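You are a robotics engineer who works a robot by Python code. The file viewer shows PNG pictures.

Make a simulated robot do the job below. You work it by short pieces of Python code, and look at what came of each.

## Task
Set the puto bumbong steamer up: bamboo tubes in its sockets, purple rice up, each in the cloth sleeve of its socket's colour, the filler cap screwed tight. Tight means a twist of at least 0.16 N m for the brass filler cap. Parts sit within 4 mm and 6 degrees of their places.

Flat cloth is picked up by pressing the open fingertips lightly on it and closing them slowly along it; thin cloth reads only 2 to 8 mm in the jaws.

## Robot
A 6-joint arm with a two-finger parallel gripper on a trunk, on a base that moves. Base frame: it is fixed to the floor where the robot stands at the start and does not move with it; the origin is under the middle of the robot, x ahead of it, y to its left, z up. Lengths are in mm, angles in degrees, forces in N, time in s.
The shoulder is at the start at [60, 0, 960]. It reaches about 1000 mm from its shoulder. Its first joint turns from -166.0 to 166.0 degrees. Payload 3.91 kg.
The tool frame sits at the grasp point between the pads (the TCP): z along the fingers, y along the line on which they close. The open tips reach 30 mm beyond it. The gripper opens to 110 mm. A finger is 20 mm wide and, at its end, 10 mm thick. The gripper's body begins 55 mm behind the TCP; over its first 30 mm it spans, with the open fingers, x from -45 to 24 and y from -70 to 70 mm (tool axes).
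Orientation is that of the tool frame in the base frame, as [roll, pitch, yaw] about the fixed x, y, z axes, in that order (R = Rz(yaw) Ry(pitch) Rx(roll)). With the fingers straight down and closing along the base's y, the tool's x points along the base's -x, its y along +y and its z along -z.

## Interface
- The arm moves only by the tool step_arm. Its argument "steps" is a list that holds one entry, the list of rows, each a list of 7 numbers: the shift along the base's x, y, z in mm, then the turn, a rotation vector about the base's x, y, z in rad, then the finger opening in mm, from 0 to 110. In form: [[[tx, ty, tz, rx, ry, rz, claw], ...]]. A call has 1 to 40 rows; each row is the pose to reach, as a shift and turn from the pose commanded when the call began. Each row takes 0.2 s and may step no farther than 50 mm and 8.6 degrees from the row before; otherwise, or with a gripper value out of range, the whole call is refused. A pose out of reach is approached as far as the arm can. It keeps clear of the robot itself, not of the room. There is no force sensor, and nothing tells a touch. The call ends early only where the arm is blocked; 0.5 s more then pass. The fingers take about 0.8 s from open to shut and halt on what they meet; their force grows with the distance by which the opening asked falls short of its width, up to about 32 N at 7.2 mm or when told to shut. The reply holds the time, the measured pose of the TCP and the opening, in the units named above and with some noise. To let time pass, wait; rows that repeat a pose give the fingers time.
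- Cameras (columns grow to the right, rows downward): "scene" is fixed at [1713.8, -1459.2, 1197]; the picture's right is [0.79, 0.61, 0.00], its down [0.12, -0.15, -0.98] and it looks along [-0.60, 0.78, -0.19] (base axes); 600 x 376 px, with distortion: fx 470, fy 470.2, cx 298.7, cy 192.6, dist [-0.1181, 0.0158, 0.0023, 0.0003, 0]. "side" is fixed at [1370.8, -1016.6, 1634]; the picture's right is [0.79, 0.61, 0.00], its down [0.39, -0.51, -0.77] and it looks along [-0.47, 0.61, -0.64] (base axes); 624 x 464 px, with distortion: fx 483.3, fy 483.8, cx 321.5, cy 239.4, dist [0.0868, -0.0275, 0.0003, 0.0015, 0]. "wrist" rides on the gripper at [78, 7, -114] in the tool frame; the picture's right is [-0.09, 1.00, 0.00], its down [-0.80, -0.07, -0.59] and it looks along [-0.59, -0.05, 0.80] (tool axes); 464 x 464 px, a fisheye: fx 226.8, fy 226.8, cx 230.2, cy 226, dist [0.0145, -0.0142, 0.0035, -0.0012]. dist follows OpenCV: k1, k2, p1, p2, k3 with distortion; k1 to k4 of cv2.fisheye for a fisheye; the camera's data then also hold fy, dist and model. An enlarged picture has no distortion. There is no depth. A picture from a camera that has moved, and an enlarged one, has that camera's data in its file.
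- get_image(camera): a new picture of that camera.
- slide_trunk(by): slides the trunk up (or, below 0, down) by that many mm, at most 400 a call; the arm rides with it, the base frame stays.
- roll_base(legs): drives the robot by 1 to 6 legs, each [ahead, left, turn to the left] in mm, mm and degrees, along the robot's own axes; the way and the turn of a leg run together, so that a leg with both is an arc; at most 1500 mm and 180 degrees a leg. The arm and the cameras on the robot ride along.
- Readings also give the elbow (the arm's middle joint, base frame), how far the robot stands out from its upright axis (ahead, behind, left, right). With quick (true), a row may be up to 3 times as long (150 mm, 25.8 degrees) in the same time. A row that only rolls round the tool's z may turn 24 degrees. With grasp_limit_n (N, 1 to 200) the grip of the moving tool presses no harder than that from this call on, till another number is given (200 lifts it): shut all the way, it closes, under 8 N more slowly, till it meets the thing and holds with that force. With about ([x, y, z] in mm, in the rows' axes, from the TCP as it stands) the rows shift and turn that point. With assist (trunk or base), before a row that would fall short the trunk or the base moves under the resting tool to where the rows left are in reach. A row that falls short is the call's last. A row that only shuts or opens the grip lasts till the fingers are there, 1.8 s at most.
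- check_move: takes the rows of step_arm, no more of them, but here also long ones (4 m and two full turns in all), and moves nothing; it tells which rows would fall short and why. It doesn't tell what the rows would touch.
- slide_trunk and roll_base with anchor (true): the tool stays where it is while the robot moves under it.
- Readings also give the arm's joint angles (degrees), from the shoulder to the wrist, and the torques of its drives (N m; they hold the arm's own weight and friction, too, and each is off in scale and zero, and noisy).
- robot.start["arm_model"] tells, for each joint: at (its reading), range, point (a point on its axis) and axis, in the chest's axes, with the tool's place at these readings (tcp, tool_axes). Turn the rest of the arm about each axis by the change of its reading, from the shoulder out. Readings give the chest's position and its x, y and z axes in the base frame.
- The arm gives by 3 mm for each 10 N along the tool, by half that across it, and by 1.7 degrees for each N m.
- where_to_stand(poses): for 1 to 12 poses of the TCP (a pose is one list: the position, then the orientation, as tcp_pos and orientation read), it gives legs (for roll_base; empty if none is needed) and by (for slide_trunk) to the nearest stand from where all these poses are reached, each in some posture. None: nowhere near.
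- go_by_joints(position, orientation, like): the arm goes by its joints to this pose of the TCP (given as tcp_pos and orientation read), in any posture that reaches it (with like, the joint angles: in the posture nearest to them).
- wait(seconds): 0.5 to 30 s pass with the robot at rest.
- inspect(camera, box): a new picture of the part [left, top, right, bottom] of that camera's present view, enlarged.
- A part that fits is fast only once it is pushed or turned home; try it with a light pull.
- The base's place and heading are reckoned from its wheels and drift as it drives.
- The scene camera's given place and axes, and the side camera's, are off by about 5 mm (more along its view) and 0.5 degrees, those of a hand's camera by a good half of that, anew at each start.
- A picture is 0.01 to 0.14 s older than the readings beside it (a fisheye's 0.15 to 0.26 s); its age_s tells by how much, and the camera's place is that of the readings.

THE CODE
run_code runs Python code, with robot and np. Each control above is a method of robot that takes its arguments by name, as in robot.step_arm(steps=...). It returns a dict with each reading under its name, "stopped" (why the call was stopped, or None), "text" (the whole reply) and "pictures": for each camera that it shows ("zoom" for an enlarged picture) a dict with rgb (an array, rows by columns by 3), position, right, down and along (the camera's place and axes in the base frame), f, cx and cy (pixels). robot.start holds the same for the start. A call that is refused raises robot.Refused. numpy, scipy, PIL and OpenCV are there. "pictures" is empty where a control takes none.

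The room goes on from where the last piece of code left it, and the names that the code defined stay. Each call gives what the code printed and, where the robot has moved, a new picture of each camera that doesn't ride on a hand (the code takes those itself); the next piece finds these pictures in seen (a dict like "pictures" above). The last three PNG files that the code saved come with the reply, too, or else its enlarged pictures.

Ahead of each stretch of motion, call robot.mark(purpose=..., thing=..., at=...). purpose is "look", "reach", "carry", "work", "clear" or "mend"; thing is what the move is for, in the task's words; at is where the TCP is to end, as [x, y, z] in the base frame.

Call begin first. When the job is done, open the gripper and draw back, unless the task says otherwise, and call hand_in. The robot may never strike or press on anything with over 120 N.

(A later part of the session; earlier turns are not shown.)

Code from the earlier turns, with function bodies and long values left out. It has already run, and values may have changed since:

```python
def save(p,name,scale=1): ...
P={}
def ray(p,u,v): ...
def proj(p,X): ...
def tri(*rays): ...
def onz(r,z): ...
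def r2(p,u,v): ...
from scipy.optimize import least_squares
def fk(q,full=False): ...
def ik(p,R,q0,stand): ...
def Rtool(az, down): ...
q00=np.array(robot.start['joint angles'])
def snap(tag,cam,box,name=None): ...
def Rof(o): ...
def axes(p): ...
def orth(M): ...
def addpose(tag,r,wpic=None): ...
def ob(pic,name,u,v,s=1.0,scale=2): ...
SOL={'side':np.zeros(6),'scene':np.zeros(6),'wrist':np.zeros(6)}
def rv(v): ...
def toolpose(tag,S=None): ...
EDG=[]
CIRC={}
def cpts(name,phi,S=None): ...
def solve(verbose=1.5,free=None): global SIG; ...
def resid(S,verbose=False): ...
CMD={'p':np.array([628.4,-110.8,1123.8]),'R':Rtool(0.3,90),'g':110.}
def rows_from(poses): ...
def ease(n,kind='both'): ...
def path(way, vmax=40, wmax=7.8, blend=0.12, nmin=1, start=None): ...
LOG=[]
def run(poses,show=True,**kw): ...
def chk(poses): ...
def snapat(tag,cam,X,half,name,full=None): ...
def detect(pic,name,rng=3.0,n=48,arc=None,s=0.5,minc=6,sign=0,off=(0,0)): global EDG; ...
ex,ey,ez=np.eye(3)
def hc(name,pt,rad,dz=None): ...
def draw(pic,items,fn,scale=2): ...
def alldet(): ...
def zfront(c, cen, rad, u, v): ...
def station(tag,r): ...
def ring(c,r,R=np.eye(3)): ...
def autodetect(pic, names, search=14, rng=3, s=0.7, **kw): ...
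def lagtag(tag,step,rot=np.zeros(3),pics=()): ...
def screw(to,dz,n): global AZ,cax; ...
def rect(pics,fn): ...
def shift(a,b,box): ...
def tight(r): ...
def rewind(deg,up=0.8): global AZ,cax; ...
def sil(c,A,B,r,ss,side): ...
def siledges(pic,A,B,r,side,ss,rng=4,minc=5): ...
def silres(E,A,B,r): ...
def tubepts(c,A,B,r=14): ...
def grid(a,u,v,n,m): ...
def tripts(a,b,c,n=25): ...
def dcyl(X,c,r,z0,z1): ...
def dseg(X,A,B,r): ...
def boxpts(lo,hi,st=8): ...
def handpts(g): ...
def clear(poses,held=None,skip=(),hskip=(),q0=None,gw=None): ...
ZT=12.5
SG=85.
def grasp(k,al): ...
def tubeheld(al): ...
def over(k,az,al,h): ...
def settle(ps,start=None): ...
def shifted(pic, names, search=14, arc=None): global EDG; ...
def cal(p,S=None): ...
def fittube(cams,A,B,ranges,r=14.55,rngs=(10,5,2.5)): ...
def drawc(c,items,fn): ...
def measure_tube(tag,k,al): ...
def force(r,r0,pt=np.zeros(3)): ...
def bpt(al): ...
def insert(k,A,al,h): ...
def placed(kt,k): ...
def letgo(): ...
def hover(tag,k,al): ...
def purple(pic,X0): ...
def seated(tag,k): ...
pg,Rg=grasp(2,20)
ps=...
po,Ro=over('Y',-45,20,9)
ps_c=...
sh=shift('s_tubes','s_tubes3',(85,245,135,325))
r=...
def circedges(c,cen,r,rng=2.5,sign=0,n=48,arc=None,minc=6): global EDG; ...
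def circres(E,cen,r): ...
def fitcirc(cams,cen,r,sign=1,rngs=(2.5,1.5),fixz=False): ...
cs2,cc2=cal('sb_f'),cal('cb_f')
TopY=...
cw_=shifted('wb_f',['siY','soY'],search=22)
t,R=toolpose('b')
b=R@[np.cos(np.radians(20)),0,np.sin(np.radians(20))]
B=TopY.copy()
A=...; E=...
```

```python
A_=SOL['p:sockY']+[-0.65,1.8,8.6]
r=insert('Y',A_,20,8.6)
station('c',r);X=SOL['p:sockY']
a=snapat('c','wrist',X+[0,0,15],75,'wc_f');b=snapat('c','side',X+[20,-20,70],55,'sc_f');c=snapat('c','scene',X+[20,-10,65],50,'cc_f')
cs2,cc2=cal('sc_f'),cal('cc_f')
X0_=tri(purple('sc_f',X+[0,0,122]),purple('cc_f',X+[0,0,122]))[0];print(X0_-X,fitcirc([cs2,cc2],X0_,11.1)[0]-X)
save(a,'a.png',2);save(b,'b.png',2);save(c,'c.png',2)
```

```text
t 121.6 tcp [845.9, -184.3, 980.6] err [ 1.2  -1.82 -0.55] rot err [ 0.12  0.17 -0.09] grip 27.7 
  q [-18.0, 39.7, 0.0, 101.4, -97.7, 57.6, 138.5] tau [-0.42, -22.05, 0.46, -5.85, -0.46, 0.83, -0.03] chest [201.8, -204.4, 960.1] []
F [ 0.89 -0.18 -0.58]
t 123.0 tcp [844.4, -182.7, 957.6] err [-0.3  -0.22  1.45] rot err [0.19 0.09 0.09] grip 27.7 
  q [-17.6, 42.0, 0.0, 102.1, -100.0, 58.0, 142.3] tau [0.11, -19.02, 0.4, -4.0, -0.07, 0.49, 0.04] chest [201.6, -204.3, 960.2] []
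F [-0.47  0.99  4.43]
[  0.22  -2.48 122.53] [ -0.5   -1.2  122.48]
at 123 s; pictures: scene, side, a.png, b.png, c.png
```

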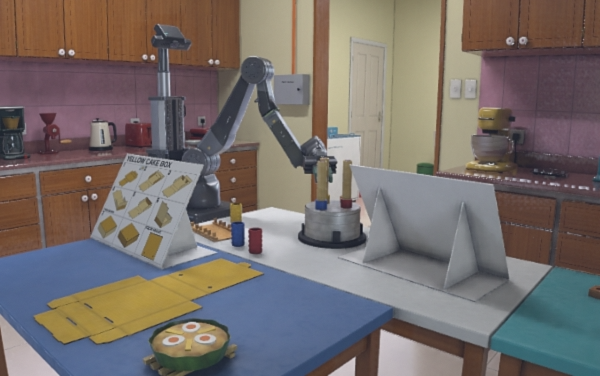

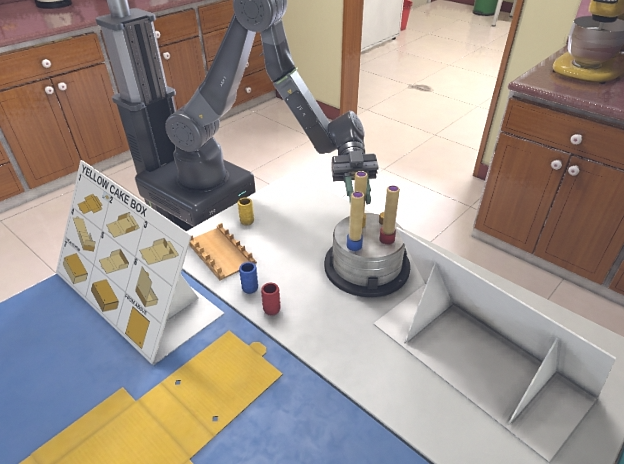

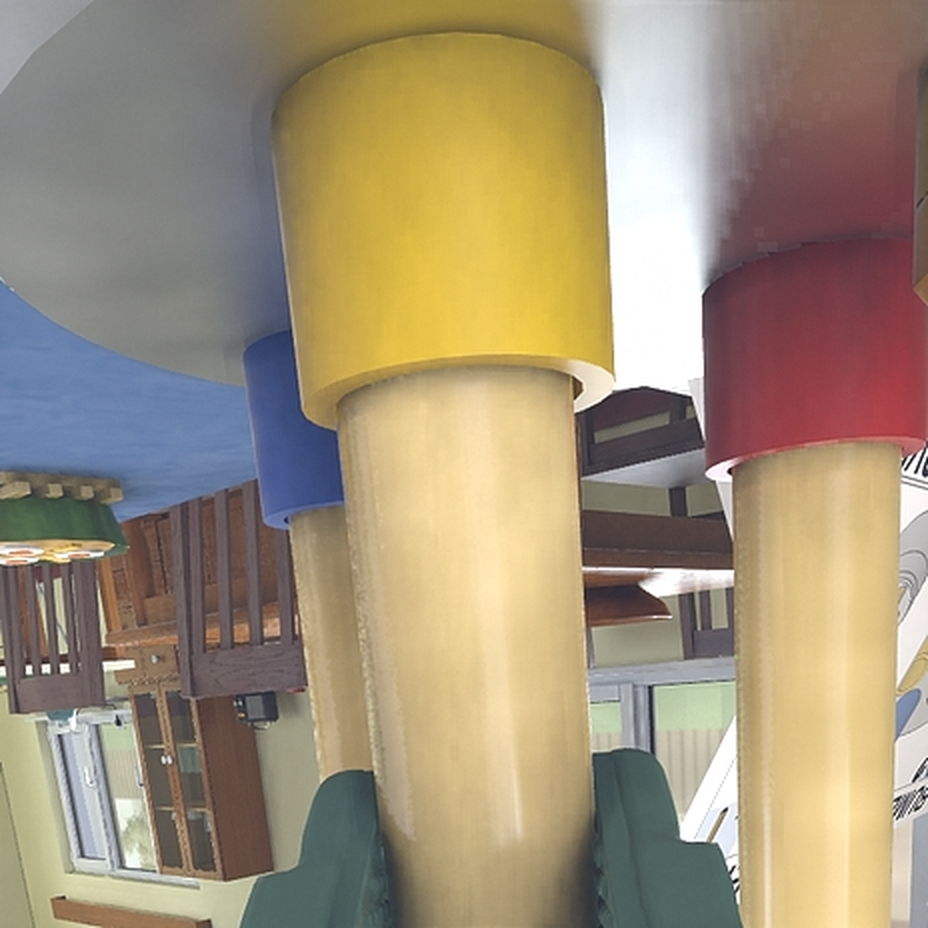

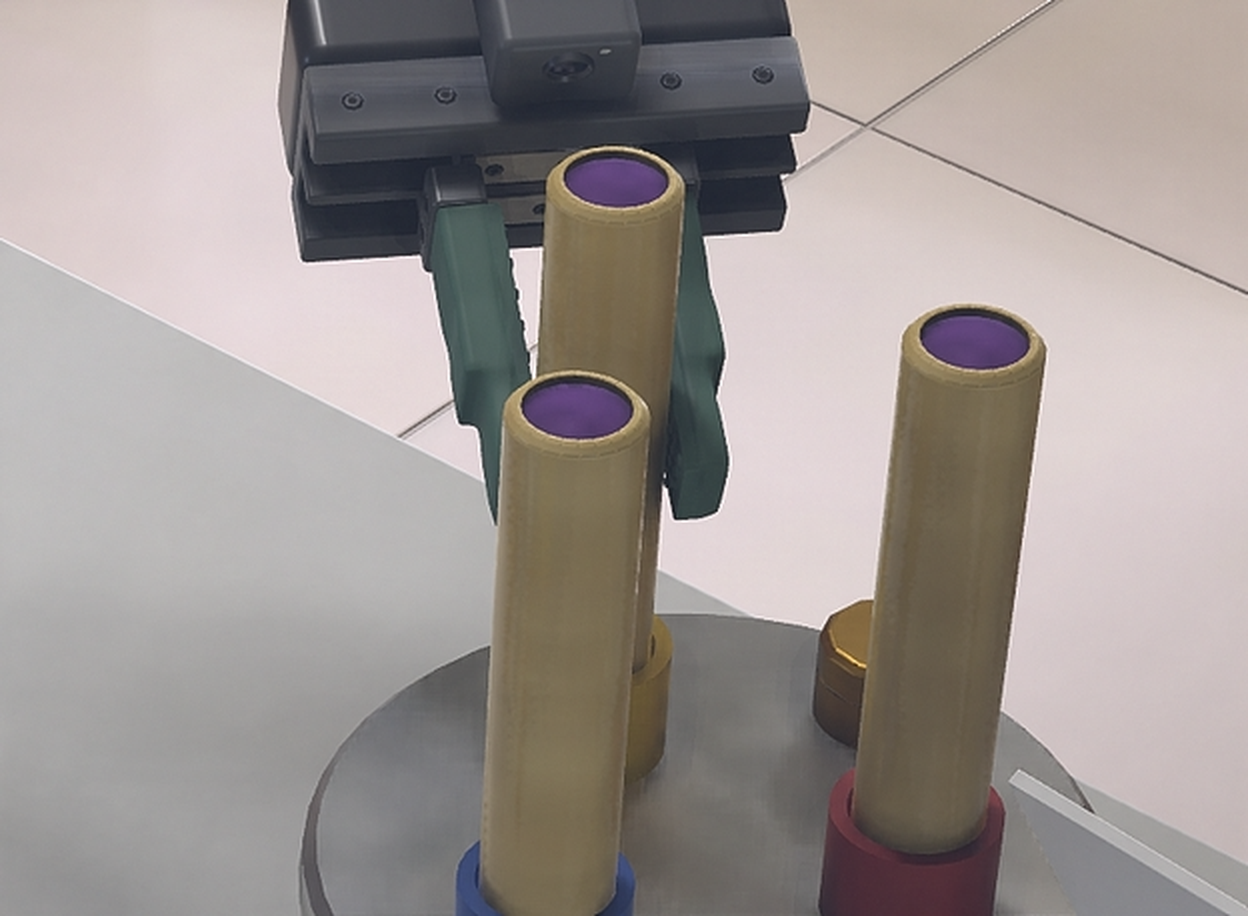

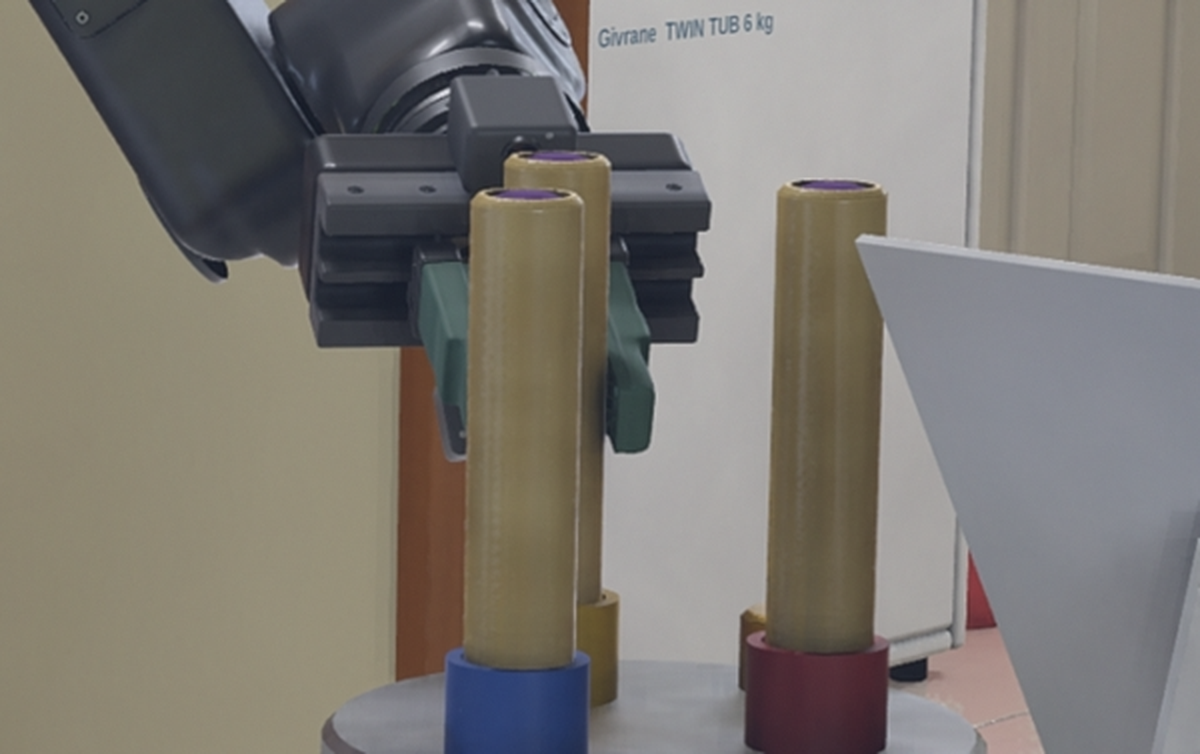

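```python
placed(2,'Y');r=letgo()
DS=4.5;RS=Rtool(18,90);GO=58.
OFFs=np.array([0.8,-0.7,0.0])
def slgrasp(k): return SOL['p:sl'+k]+[0,0,DS]-OFFs
TOP={k:SOL['p:sock'+k]+[0,0,122.3] for k in 'BYR'}
def slover(k,h=9): return TOP[k]+[0,0,h+70+DS]-np.array([0.6,-0.8,-0.3])
slheld=np.vstack([ring([0,0,DS+z_],21.5)[::3] for z_ in np.linspace(0,70,8)])
pg=slgrasp('Y')
ps=settle(path([((700,-160,975),Rtool(-20,55),GO),(pg+[12,4,65],RS,GO),(pg,RS,GO)]))
q=clear(ps)
def carrypath(k,start=None):
    pg=slgrasp(k);po=slover(k);d=(po-pg)*[1,1,0];L=np.linalg.norm(d);d/=L
    back={'Y':75,'B':75,'R':150}[k]
    return settle(path([(pg+[0,0,45]+d*6,RS,0),(po-d*back+[0,0,8],RS,0),(po-d*12+[0,0,5],RS,0),(po,RS,0)],vmax=36,start=start or (pg,RS,0)))
for k in 'YBR':
    print(k);q=clear(carrypath(k),slheld,skip=['sl'+k],gw=42,q0=q00)
    po=slover(k);clear([(po,RS,GO),(po-[0,0,132.5],RS,GO)],q0=q00)
```

```text
n 5 hand {'sockY': (41.2, 0), 'upR': (39.7, 0), 'upY': (8.0, 0)} held {}
  q min [ -24.   39.    0.  102. -100.   58.  142.] max [-18.  42.   0. 105. -95.  62. 142.] step [2. 1. 0. 1. 2. 1. 0.] end [-24.  39.   0. 105. -95.  62. 142.]
t 124.8 tcp [810.7, -149.9, 969.3] err [-0.06 -1.36  1.15] rot err [0.09 0.05 0.19] grip 45.9 
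  q [-23.7, 39.2, 0.0, 105.2, -95.0, 61.5, 142.0] tau [-0.37, -20.1, 0.4, -5.1, -0.4, 0.88, 0.0] chest [201.5, -204.2, 960.1] []
n 21 hand {'table': (44.7, 20), 'slY': (6.6, 17), 'upY': (21.5, 0)} held {}
  q min [-24.  10.   0. 106. -95.  29. -16.] max [ -1.  39.   0. 128.  -0.  61. 142.] step [ 3.  4.  0.  2. 15.  6. 18.] end [ -1.  22.   0. 128.  -0.  30. -16.]
Y
n 20 hand {} held {'table': (6.4, 0), 'upY': (11.0, 19)}
  q min [ -8.  13.   0.  48.  -0.  31. -16.] max [ -2.  38.   0. 128.  -0.  94. -10.] step [1. 3. 0. 7. 0. 5. 1.] end [ -8.  38.   0.  48.  -0.  94. -10.]
n 2 hand {'sockY': (44.5, 1), 'upR': (29.4, 1), 'upB': (6.3, 1), 'upY': (6.3, 1)} held {}
  q min [ -8.  38.   0.  48.  -0.  76. -10.] max [ -8.  42.   0.  62.  -0.  94. -10.] step [ 0.  4.  0. 15.  0. 19.  0.] end [ -8.  42.   0.  62.  -0.  76. -10.]
B
n 17 hand {} held {'table': (6.7, 0), 'slR': (40.9, 3), 'upB': (11.1, 16)}
  q min [ -0.  35.   0.  36.  -0.  52. -39.] max [ 22.  45.   0.  85.  -0.  99. -17.] step [2. 2. 0. 6. 0. 5. 2.] end [ -0.  45.   0.  36.  -0.  99. -17.]
n 2 hand {'sockB': (44.5, 1), 'upR': (26.0, 1), 'upB': (6.3, 1), 'upY': (6.3, 1)} held {}
  q min [ -0.  45.   0.  36.  -0.  80. -17.] max [ -0.  48.   0.  52.  -0.  99. -17.] step [ 0.  3.  0. 16.  0. 19.  0.] end [ -0.  48.   0.  52.  -0.  80. -17.]
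R
n 20 hand {} held {'table': (5.9, 0), 'upR': (11.1, 19), 'upB': (15.2, 14)}
  q min [ -6.  42.   0.  20.  -0.  61. -38.] max [ 20.  54.   0.  67.  -0. 106. -12.] step [3. 2. 0. 5. 0. 5. 3.] end [ -6.  54.   0.  20.  -0. 106. -12.]
n 2 hand {'sockR': (44.5, 1), 'upR': (6.3, 1), 'upB': (30.5, 1)} held {}
  q min [ -6.  54.   0.  20.  -0.  86. -12.] max [ -6.  55.   0.  39.  -0. 106. -12.] step [ 0.  1.  0. 20.  0. 20.  0.] end [ -6.  55.   0.  39.  -0.  86. -12.]
at 125 s; pictures: scene, side
```

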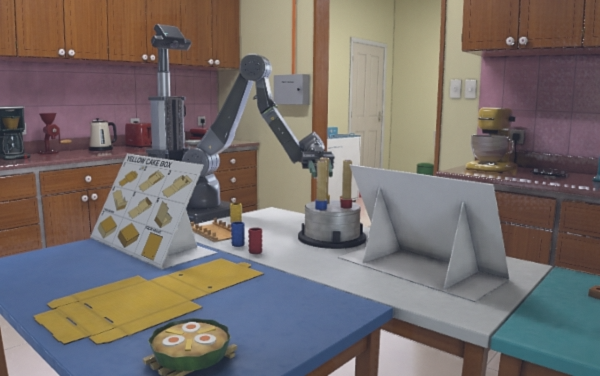

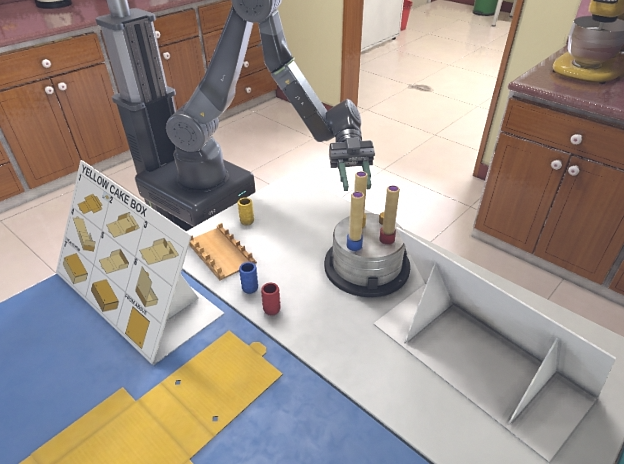

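```python
def tops(tag):
    X=np.array([896,-217,896.])
    snapat(tag,'side',X+[0,0,70],55,'s%s_t'%tag);snapat(tag,'scene',X+[0,0,65],50,'c%s_t'%tag)
    cs2,cc2=cal('s%s_t'%tag),cal('c%s_t'%tag)
    for k in 'BYR':
        X0_=tri(purple('s%s_t'%tag,TOP[k]),purple('c%s_t'%tag,TOP[k]))[0]+[-0.6,1.1,0]
        TOP[k],rr_,m=fitcirc([cs2,cc2],X0_,11.1);print(k,TOP[k]-SOL['p:sock'+k],rr_.round(2),m.round(2))
tops('d')
robot.mark(purpose='reach',thing='yellow cloth sleeve',at=[round(float(v)) for v in pg])
r=run(ps)
station('e',r)
a=snapat('e','wrist',pg+[0,0,-30],75,'we_f');b=snapat('e','side',pg+[0,0,-15],52,'se_f')
save(a,'a.png',2);save(b,'b.png',2)
```

```text
B [  0.3   -0.02 122.14] 11.12 0.12
Y [ -0.31  -1.12 122.52] 11.12 0.12
R [ -0.12   0.56 122.24] 11.15 0.13
t 129.9 tcp [514.1, -262.0, 834.8] err [ 0.97 -0.15  0.55] rot err [-0.03  0.1  -0.2 ] grip 57.9 
  q [-1.3, 22.1, 0.0, 128.3, 0.1, 29.5, -16.3] tau [-0.93, -10.7, 0.29, -3.01, -0.5, 0.1, 0.07] chest [201.1, -205.5, 959.6] []
at 130 s; pictures: scene, side, a.png, b.png
```

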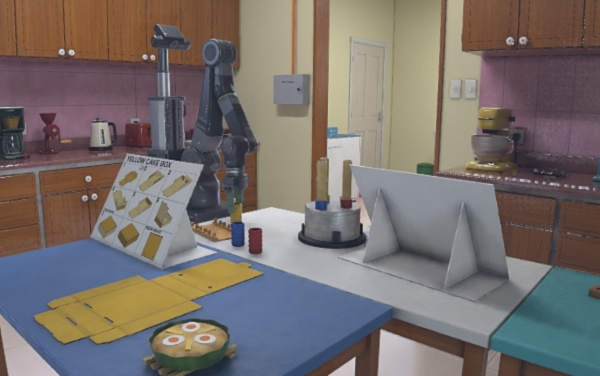

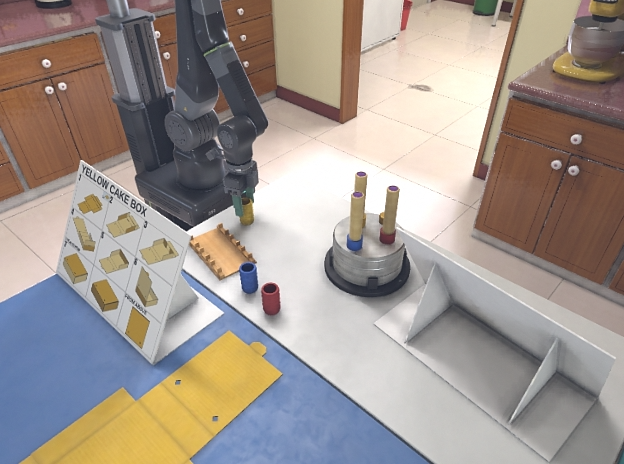

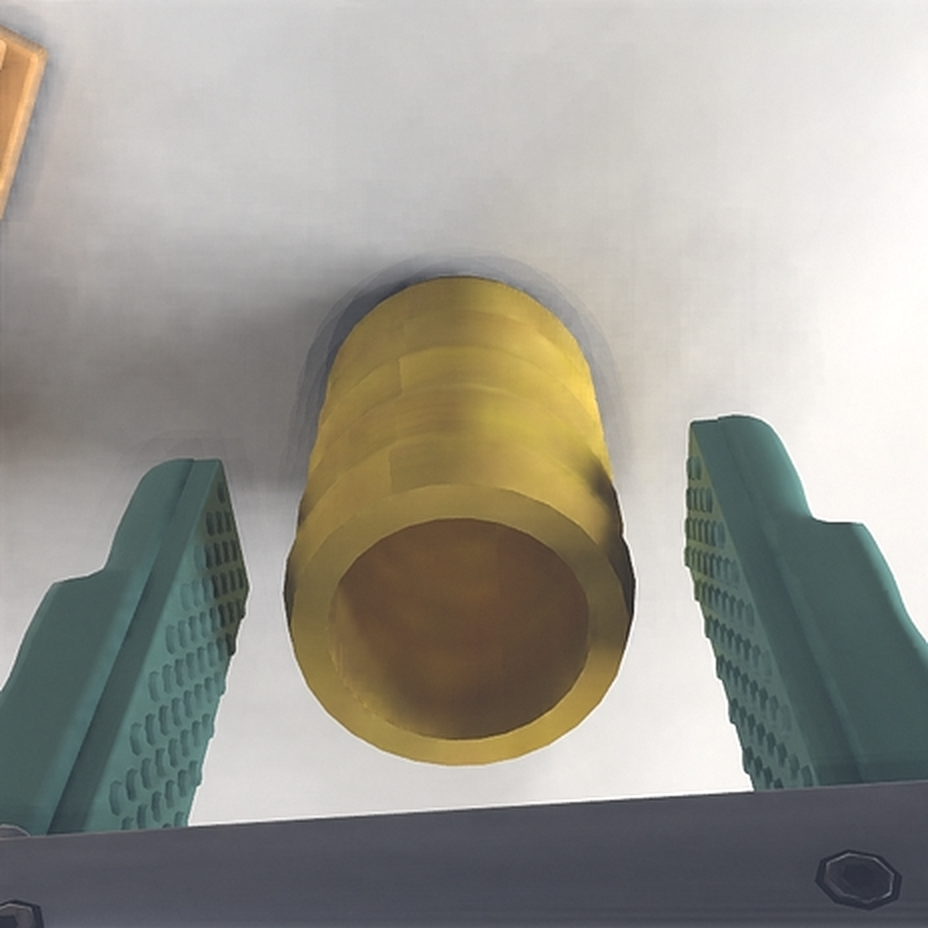

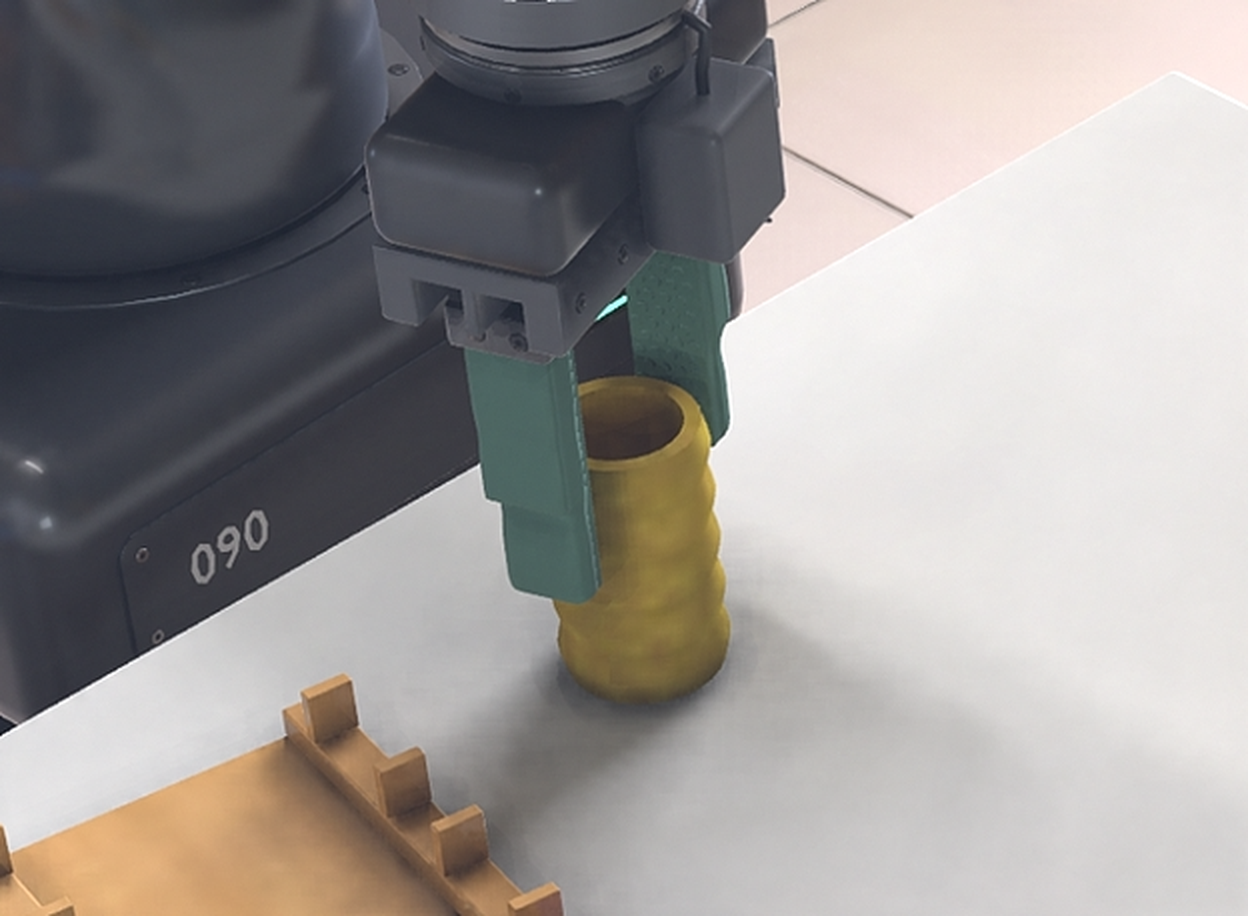

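```python
r=run([(CMD['p'],CMD['R'],0.)])
def slhover(tag,k):
    station(tag,r);X=TOP[k]
    a=snapat(tag,'wrist',X+[0,0,35],75,'w%s_f'%tag);b=snapat(tag,'side',X+[0,0,25],50,'s%s_f'%tag);c=snapat(tag,'scene',X+[0,0,25],50,'c%s_f'%tag)
    save(a,'a.png',2);save(b,'b.png',2);save(c,'c.png',2)
station('f',r);snapat('f','wrist',pg+[0,0,-30],75,'wf_f')
robot.mark(purpose='carry',thing='yellow cloth sleeve',at=[round(float(v)) for v in slover('Y')-[0,0,131]])
if 37<r['grip_width']<45:
    r=run(carrypath('Y'));slhover('g','Y')
```

```text
t 130.9 tcp [514.0, -262.2, 834.3] err [ 0.87 -0.35  0.05] rot err [-0.03  0.1  -0.2 ] grip 40.6 
  q [-1.3, 22.3, 0.0, 128.3, 0.1, 29.5, -16.4] tau [-0.63, -10.77, 0.34, -2.91, -0.5, 0.0, 0.05] chest [201.1, -205.5, 959.6] []
t 135.8 tcp [852.2, -192.2, 1104.2] err [ 0.45 -2.09  1.9 ] rot err [-0.03  0.1  -0.2 ] grip 40.6 
  q [-7.3, 37.6, 0.0, 47.9, 0.0, 94.5, -10.3] tau [-0.55, -24.25, 0.4, -8.53, -0.93, -0.03, 0.01] chest [201.5, -205.4, 960.3] []
at 136 s; pictures: scene, side, a.png, b.png, c.png
```

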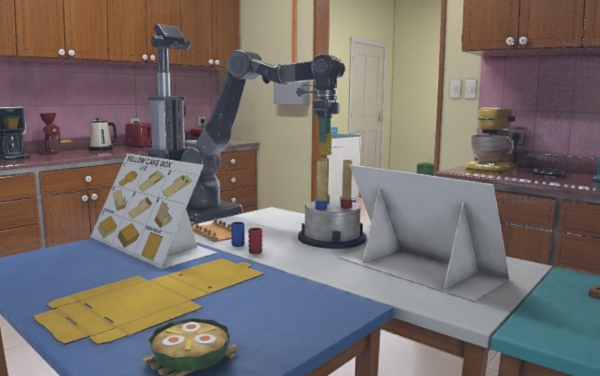

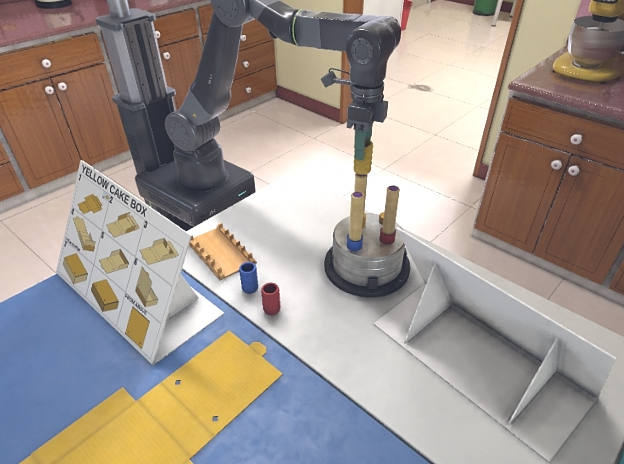

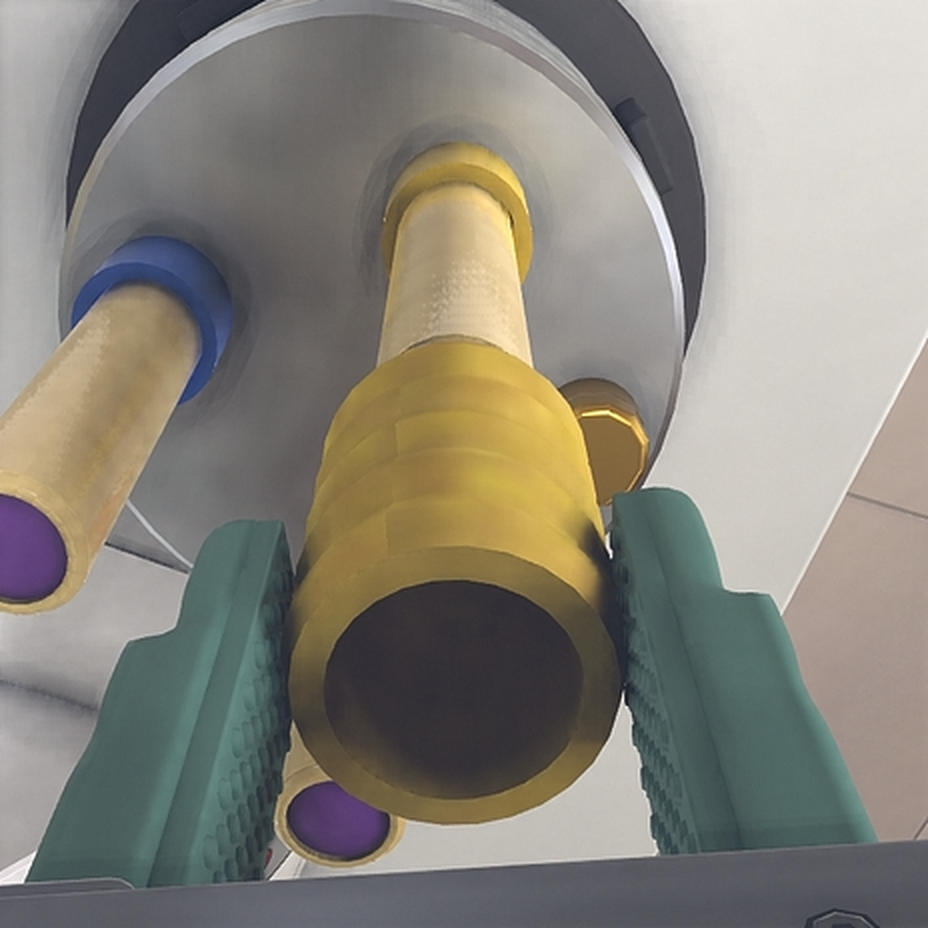

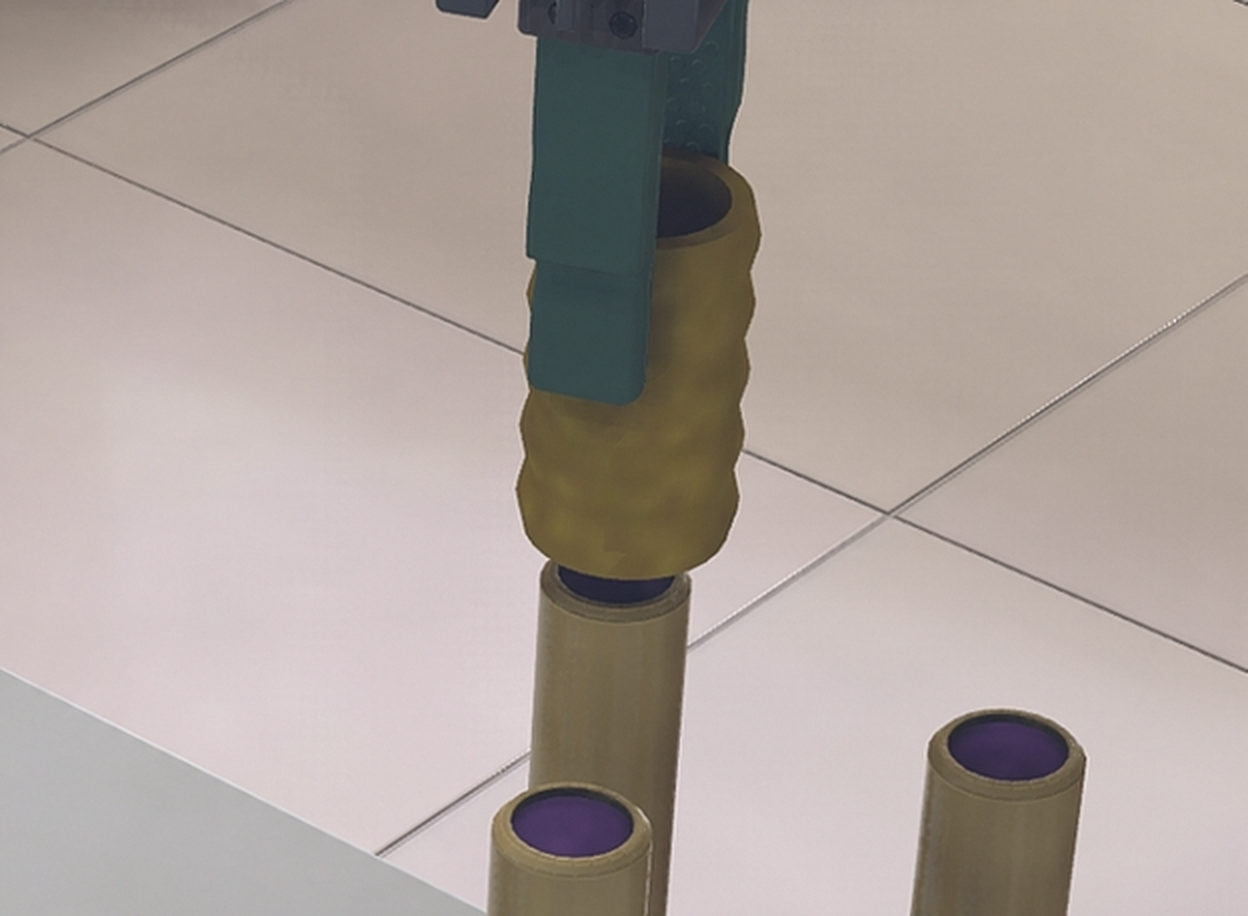

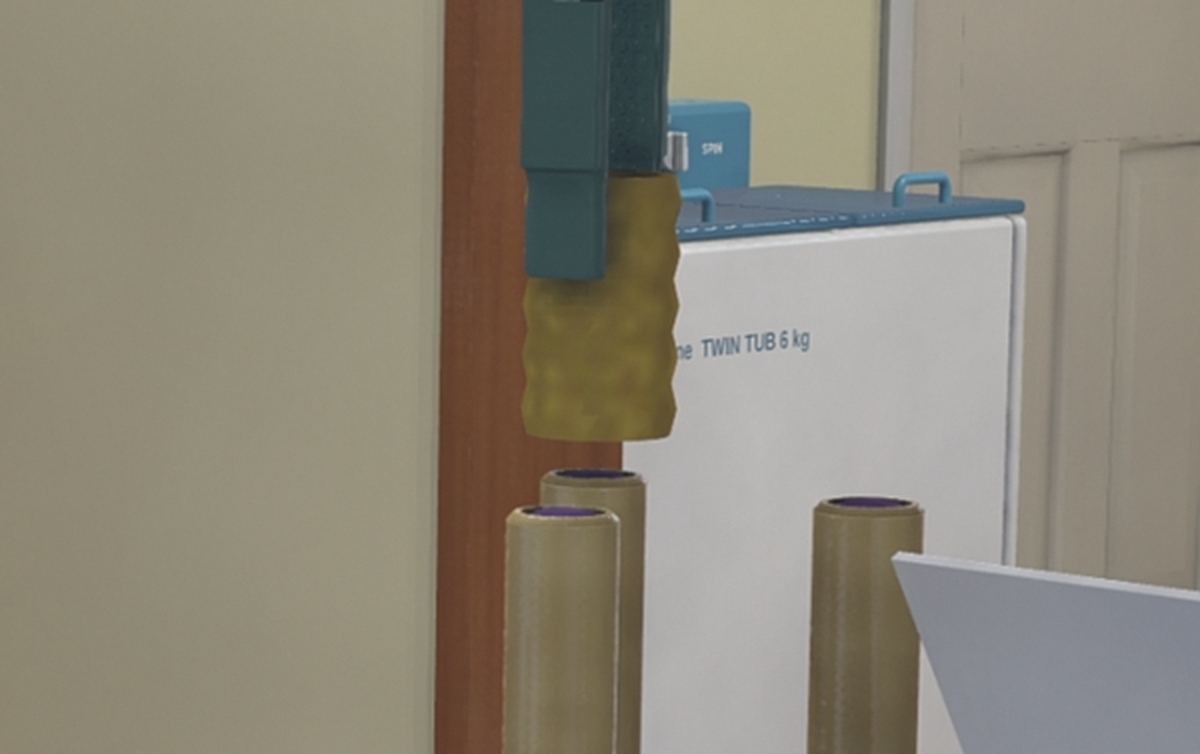

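```python
def moved(c,x):
    q=dict(c);Rr=rv(x[3:]);q['position']=c['position']+x[:3]
    for k in('right','down','along'): q[k]=Rr@c[k]
    q['done']=True;return q
def midline(pic,cen,z0,z1,r0=20.3):
    # sideways offset (mm) of a ribbed upright body from the axis through cen, from its two outlines
    c=dict(cal(pic),done=True);A=np.array([cen[0],cen[1],z0]);B=np.array([cen[0],cen[1],z1]);ss=np.linspace(0,z1-z0,30)
    o=[]
    for sd_ in(1,-1):
        _,_,s_,pts,nn=siledges(c,A,B,r0,sd_,ss,rng=9,minc=5)
        p1=proj(c,sil(c,A,B,r0,s_,sd_));p2=proj(c,sil(c,A,B,r0+1,s_,sd_))
        o.append(dict(zip(s_,((pts-p1)*nn).sum(1)/((p2-p1)*nn).sum(1))))
    v=c['position']-A;v[2]=0;v/=np.linalg.norm(v);n=np.cross(ez,v)
    dd=[(o[0][s_]-o[1][s_])/2 for s_ in o[0] if s_ in o[1]]
    return n,np.median(dd),np.std(dd),len(dd)
def measure_sleeve(tag,k,others):
    c=dict(cal('w%s_f'%tag),done=True);t,R=toolpose(tag)
    cen,ri,m=fitcirc([c],t+R@[0,0,DS+0.3],15.35,sign=1,rngs=(9,4,2),fixz=True)
    st=R.T@(cen-t);print('sleeve top in tool',st,'r',ri.round(2),m.round(2))
    x=np.zeros(6);base=SOL['p:sock'+k]+[-0.3,-0.2,-28]
    for rng in(8,4,2):
        cm=moved(c,x)
        Es=[siledges(cm,base,TOP[k],14.55,sd_,np.linspace(45,135,30),rng=rng,minc=4) for sd_ in(1,-1)]
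        Ec=[(circedges(cm,TOP[j]-[0,0,0.0],11.1,rng,1),j) for j in others];Ec=[e for e in Ec if e[0]]
        def f(x):
            cm=moved(c,x)
            return np.concatenate([silres([(cm,)+e[1:] for e in Es],base,TOP[k],14.55)/3]+[circres([(cm,)+e[1:]],TOP[j],11.1)/3 for e,j in Ec]+[x[:3]/6,x[3:]/0.6])
        s=least_squares(f,x,loss='cauchy',f_scale=0.25);x=s.x
    cm=moved(c,x);print('cam corr',x)
    bot=cm['position']+rv(x[3:])@(t+R@(st+[0,0,70])-c['position']);top=cm['position']+rv(x[3:])@(cen-c['position'])
    print('wrist: bottom rel tube top',bot-TOP[k],' tilt',np.degrees((top-bot)[:2]/70))
    rows=[(R[:2,1],R[:2,1]@(bot-TOP[k])[:2],0.25),(R[:2,0],R[:2,0]@(bot-TOP[k])[:2],0.7)]
    for pre in 'sc':
        n,d,sd_,cnt=midline(pre+tag+'_f',TOP[k],bot[2]+3,bot[2]+36);print(pre,'offset along',n[:2],d.round(2),sd_.round(2),cnt,'wrist says',(n@(bot-TOP[k])).round(2))
        rows.append((n[:2],d,0.25))
    off=np.linalg.lstsq(np.array([a/s_ for a,b,s_ in rows]),np.array([b/s_ for a,b,s_ in rows]),rcond=None)[0]
    print('offset',off)
    bb=np.r_[TOP[k][:2]+off,bot[2]]
    draw(cm,[ring(top,15.35),ring(bot,19.3),tubepts(cm,base,TOP[k],14.55)]+[ring(TOP[j],11.1) for j in others],'a.png')
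    for pre,fn in(('s','b.png'),('c','c.png')): draw(pre+tag+'_f',[ring(bb,19.3),ring(bb+[0,0,70],15.35),ring(TOP[k],11.1)],fn)
    return off,bot[2]-TOP[k][2]
off,h=measure_sleeve('g','Y','BR')
```

```text
sleeve top in tool [-3.09 -0.07  4.79] r 15.41 0.11
cam corr [-1.26 -0.57 -1.96  0.44 -0.39  0.25]
wrist: bottom rel tube top [2.64 0.77 9.6 ]  tilt [-0.29 -0.41]
s offset along [0.84 0.54] 1.12 0.06 30 wrist says 2.64
c offset along [0.83 0.56] 1.08 0.04 30 wrist says 2.61
offset [1.26 0.27]
at 136 s; pictures: a.png, b.png, c.png
```

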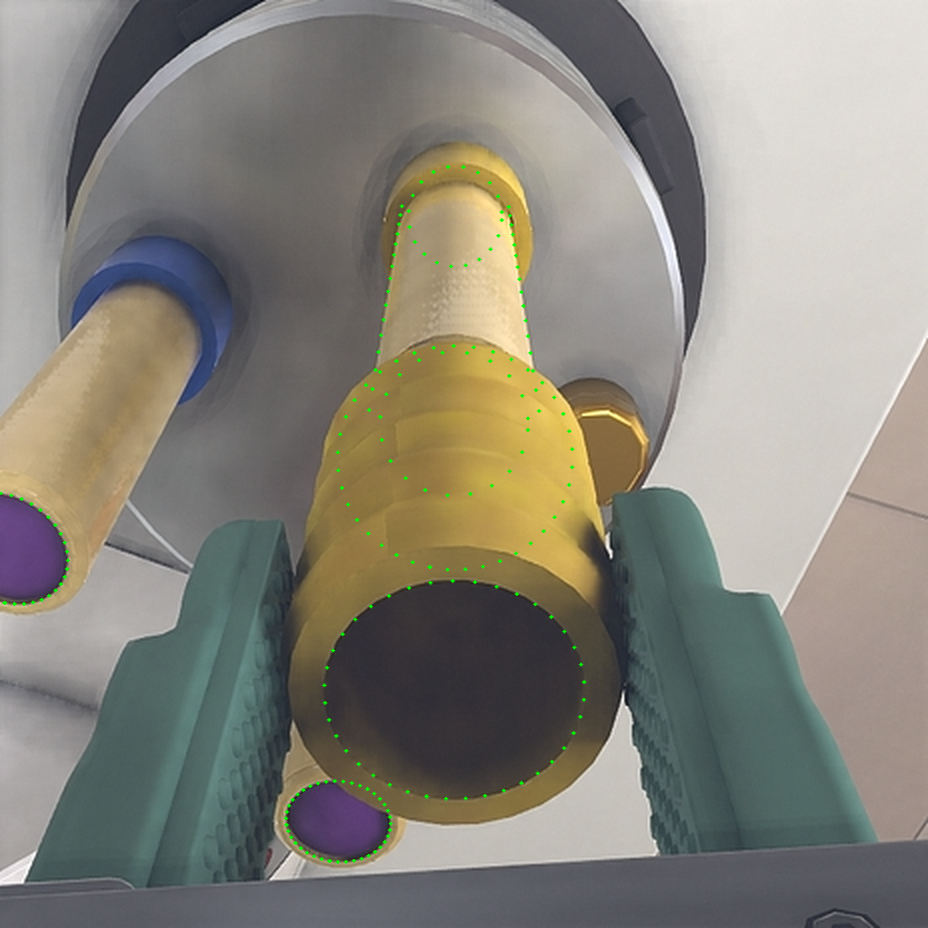

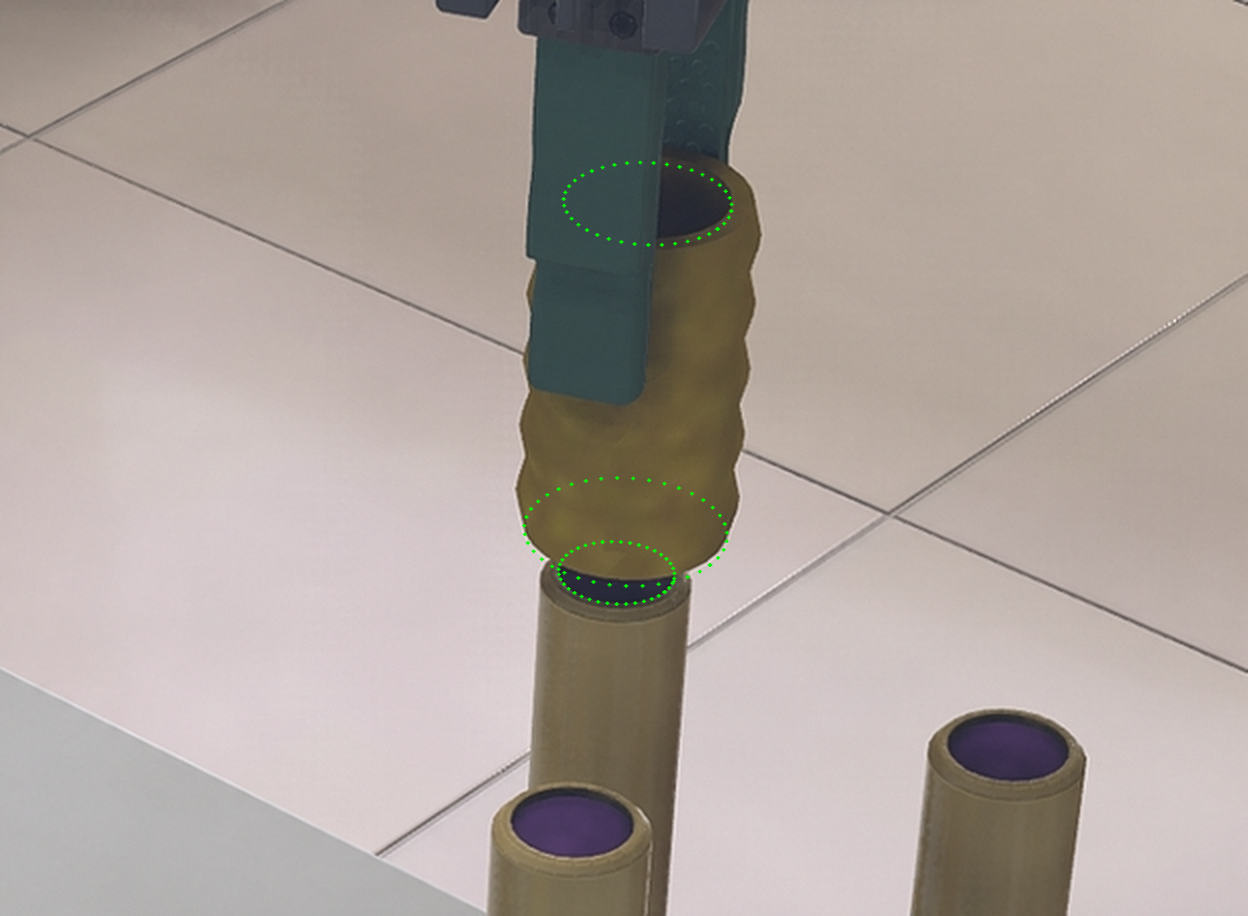

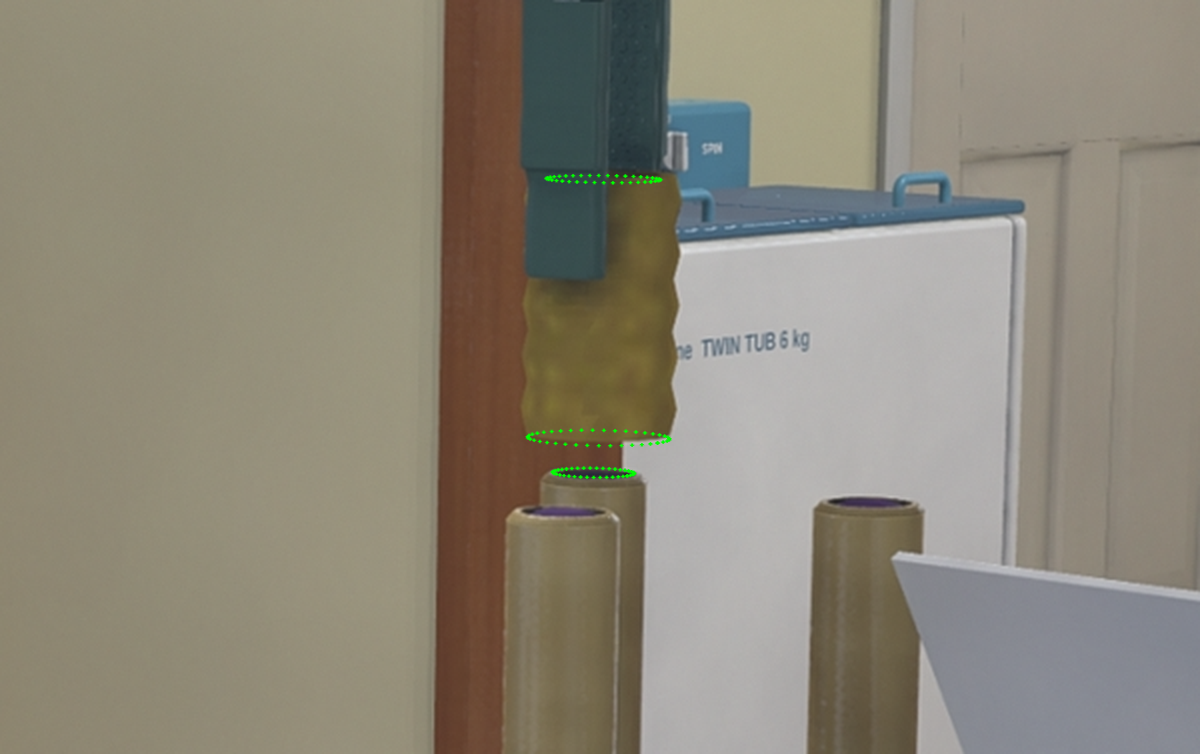

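```python
def slide(k,off,h):
    p0=CMD['p']-[off[0],off[1],0];R=CMD['R'];r0=LOG[-1][1]
    zs=[-h*0.2,-h*0.5,-h+1.5,-h-2,-h-6]
    r=run([(CMD['p']+(p0-CMD['p'])*min(1,0.7*(i+1))+[0,0,z_],R,0) for i,z_ in enumerate(zs)])
    F=force(r,r0,np.array([0,0,74.]));print('F',F)
    if F[2]>7: return r
    d=(SOL['p:sock'+k]+[-0.3,-0.2,0]-TOP[k])
    r=run(settle(path([(p0+d+[0,0,-h-1.0],R,0)],vmax=15)));return r
def slcheck(tag,k):
    station(tag,r);X=SOL['p:sock'+k]
    a=snapat(tag,'wrist',X+[0,0,35],75,'w%s_f'%tag);b=snapat(tag,'side',X+[10,-10,65],55,'s%s_f'%tag);c=snapat(tag,'scene',X+[10,0,55],50,'c%s_f'%tag)
    save(a,'a.png',2);save(b,'b.png',2);save(c,'c.png',2)
r=slide('Y',off,10.8);slcheck('h','Y')
```

```text
t 137.2 tcp [851.1, -191.4, 1087.7] err [ 0.61 -1.02  2.2 ] rot err [-0.03  0.1  -0.2 ] grip 40.6 
  q [-7.3, 37.6, 0.0, 50.5, 0.0, 91.9, -10.3] tau [-0.54, -24.5, 0.42, -8.48, -0.92, -0.03, 0.03] chest [201.6, -205.4, 960.3] []
F [ 0.07 -0.03 -0.11]
t 139.8 tcp [849.9, -189.7, 970.8] err [-0.6  -0.25  2.82] rot err [-0.1  -0.03 -0.2 ] grip 40.6 
  q [-7.5, 41.5, 0.0, 63.0, -0.1, 75.2, -10.1] tau [-1.45, -21.3, 0.4, -6.59, -0.43, 0.28, 0.07] chest [201.4, -205.5, 960.4] []
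at 140 s; pictures: scene, side, a.png, b.png, c.png
```

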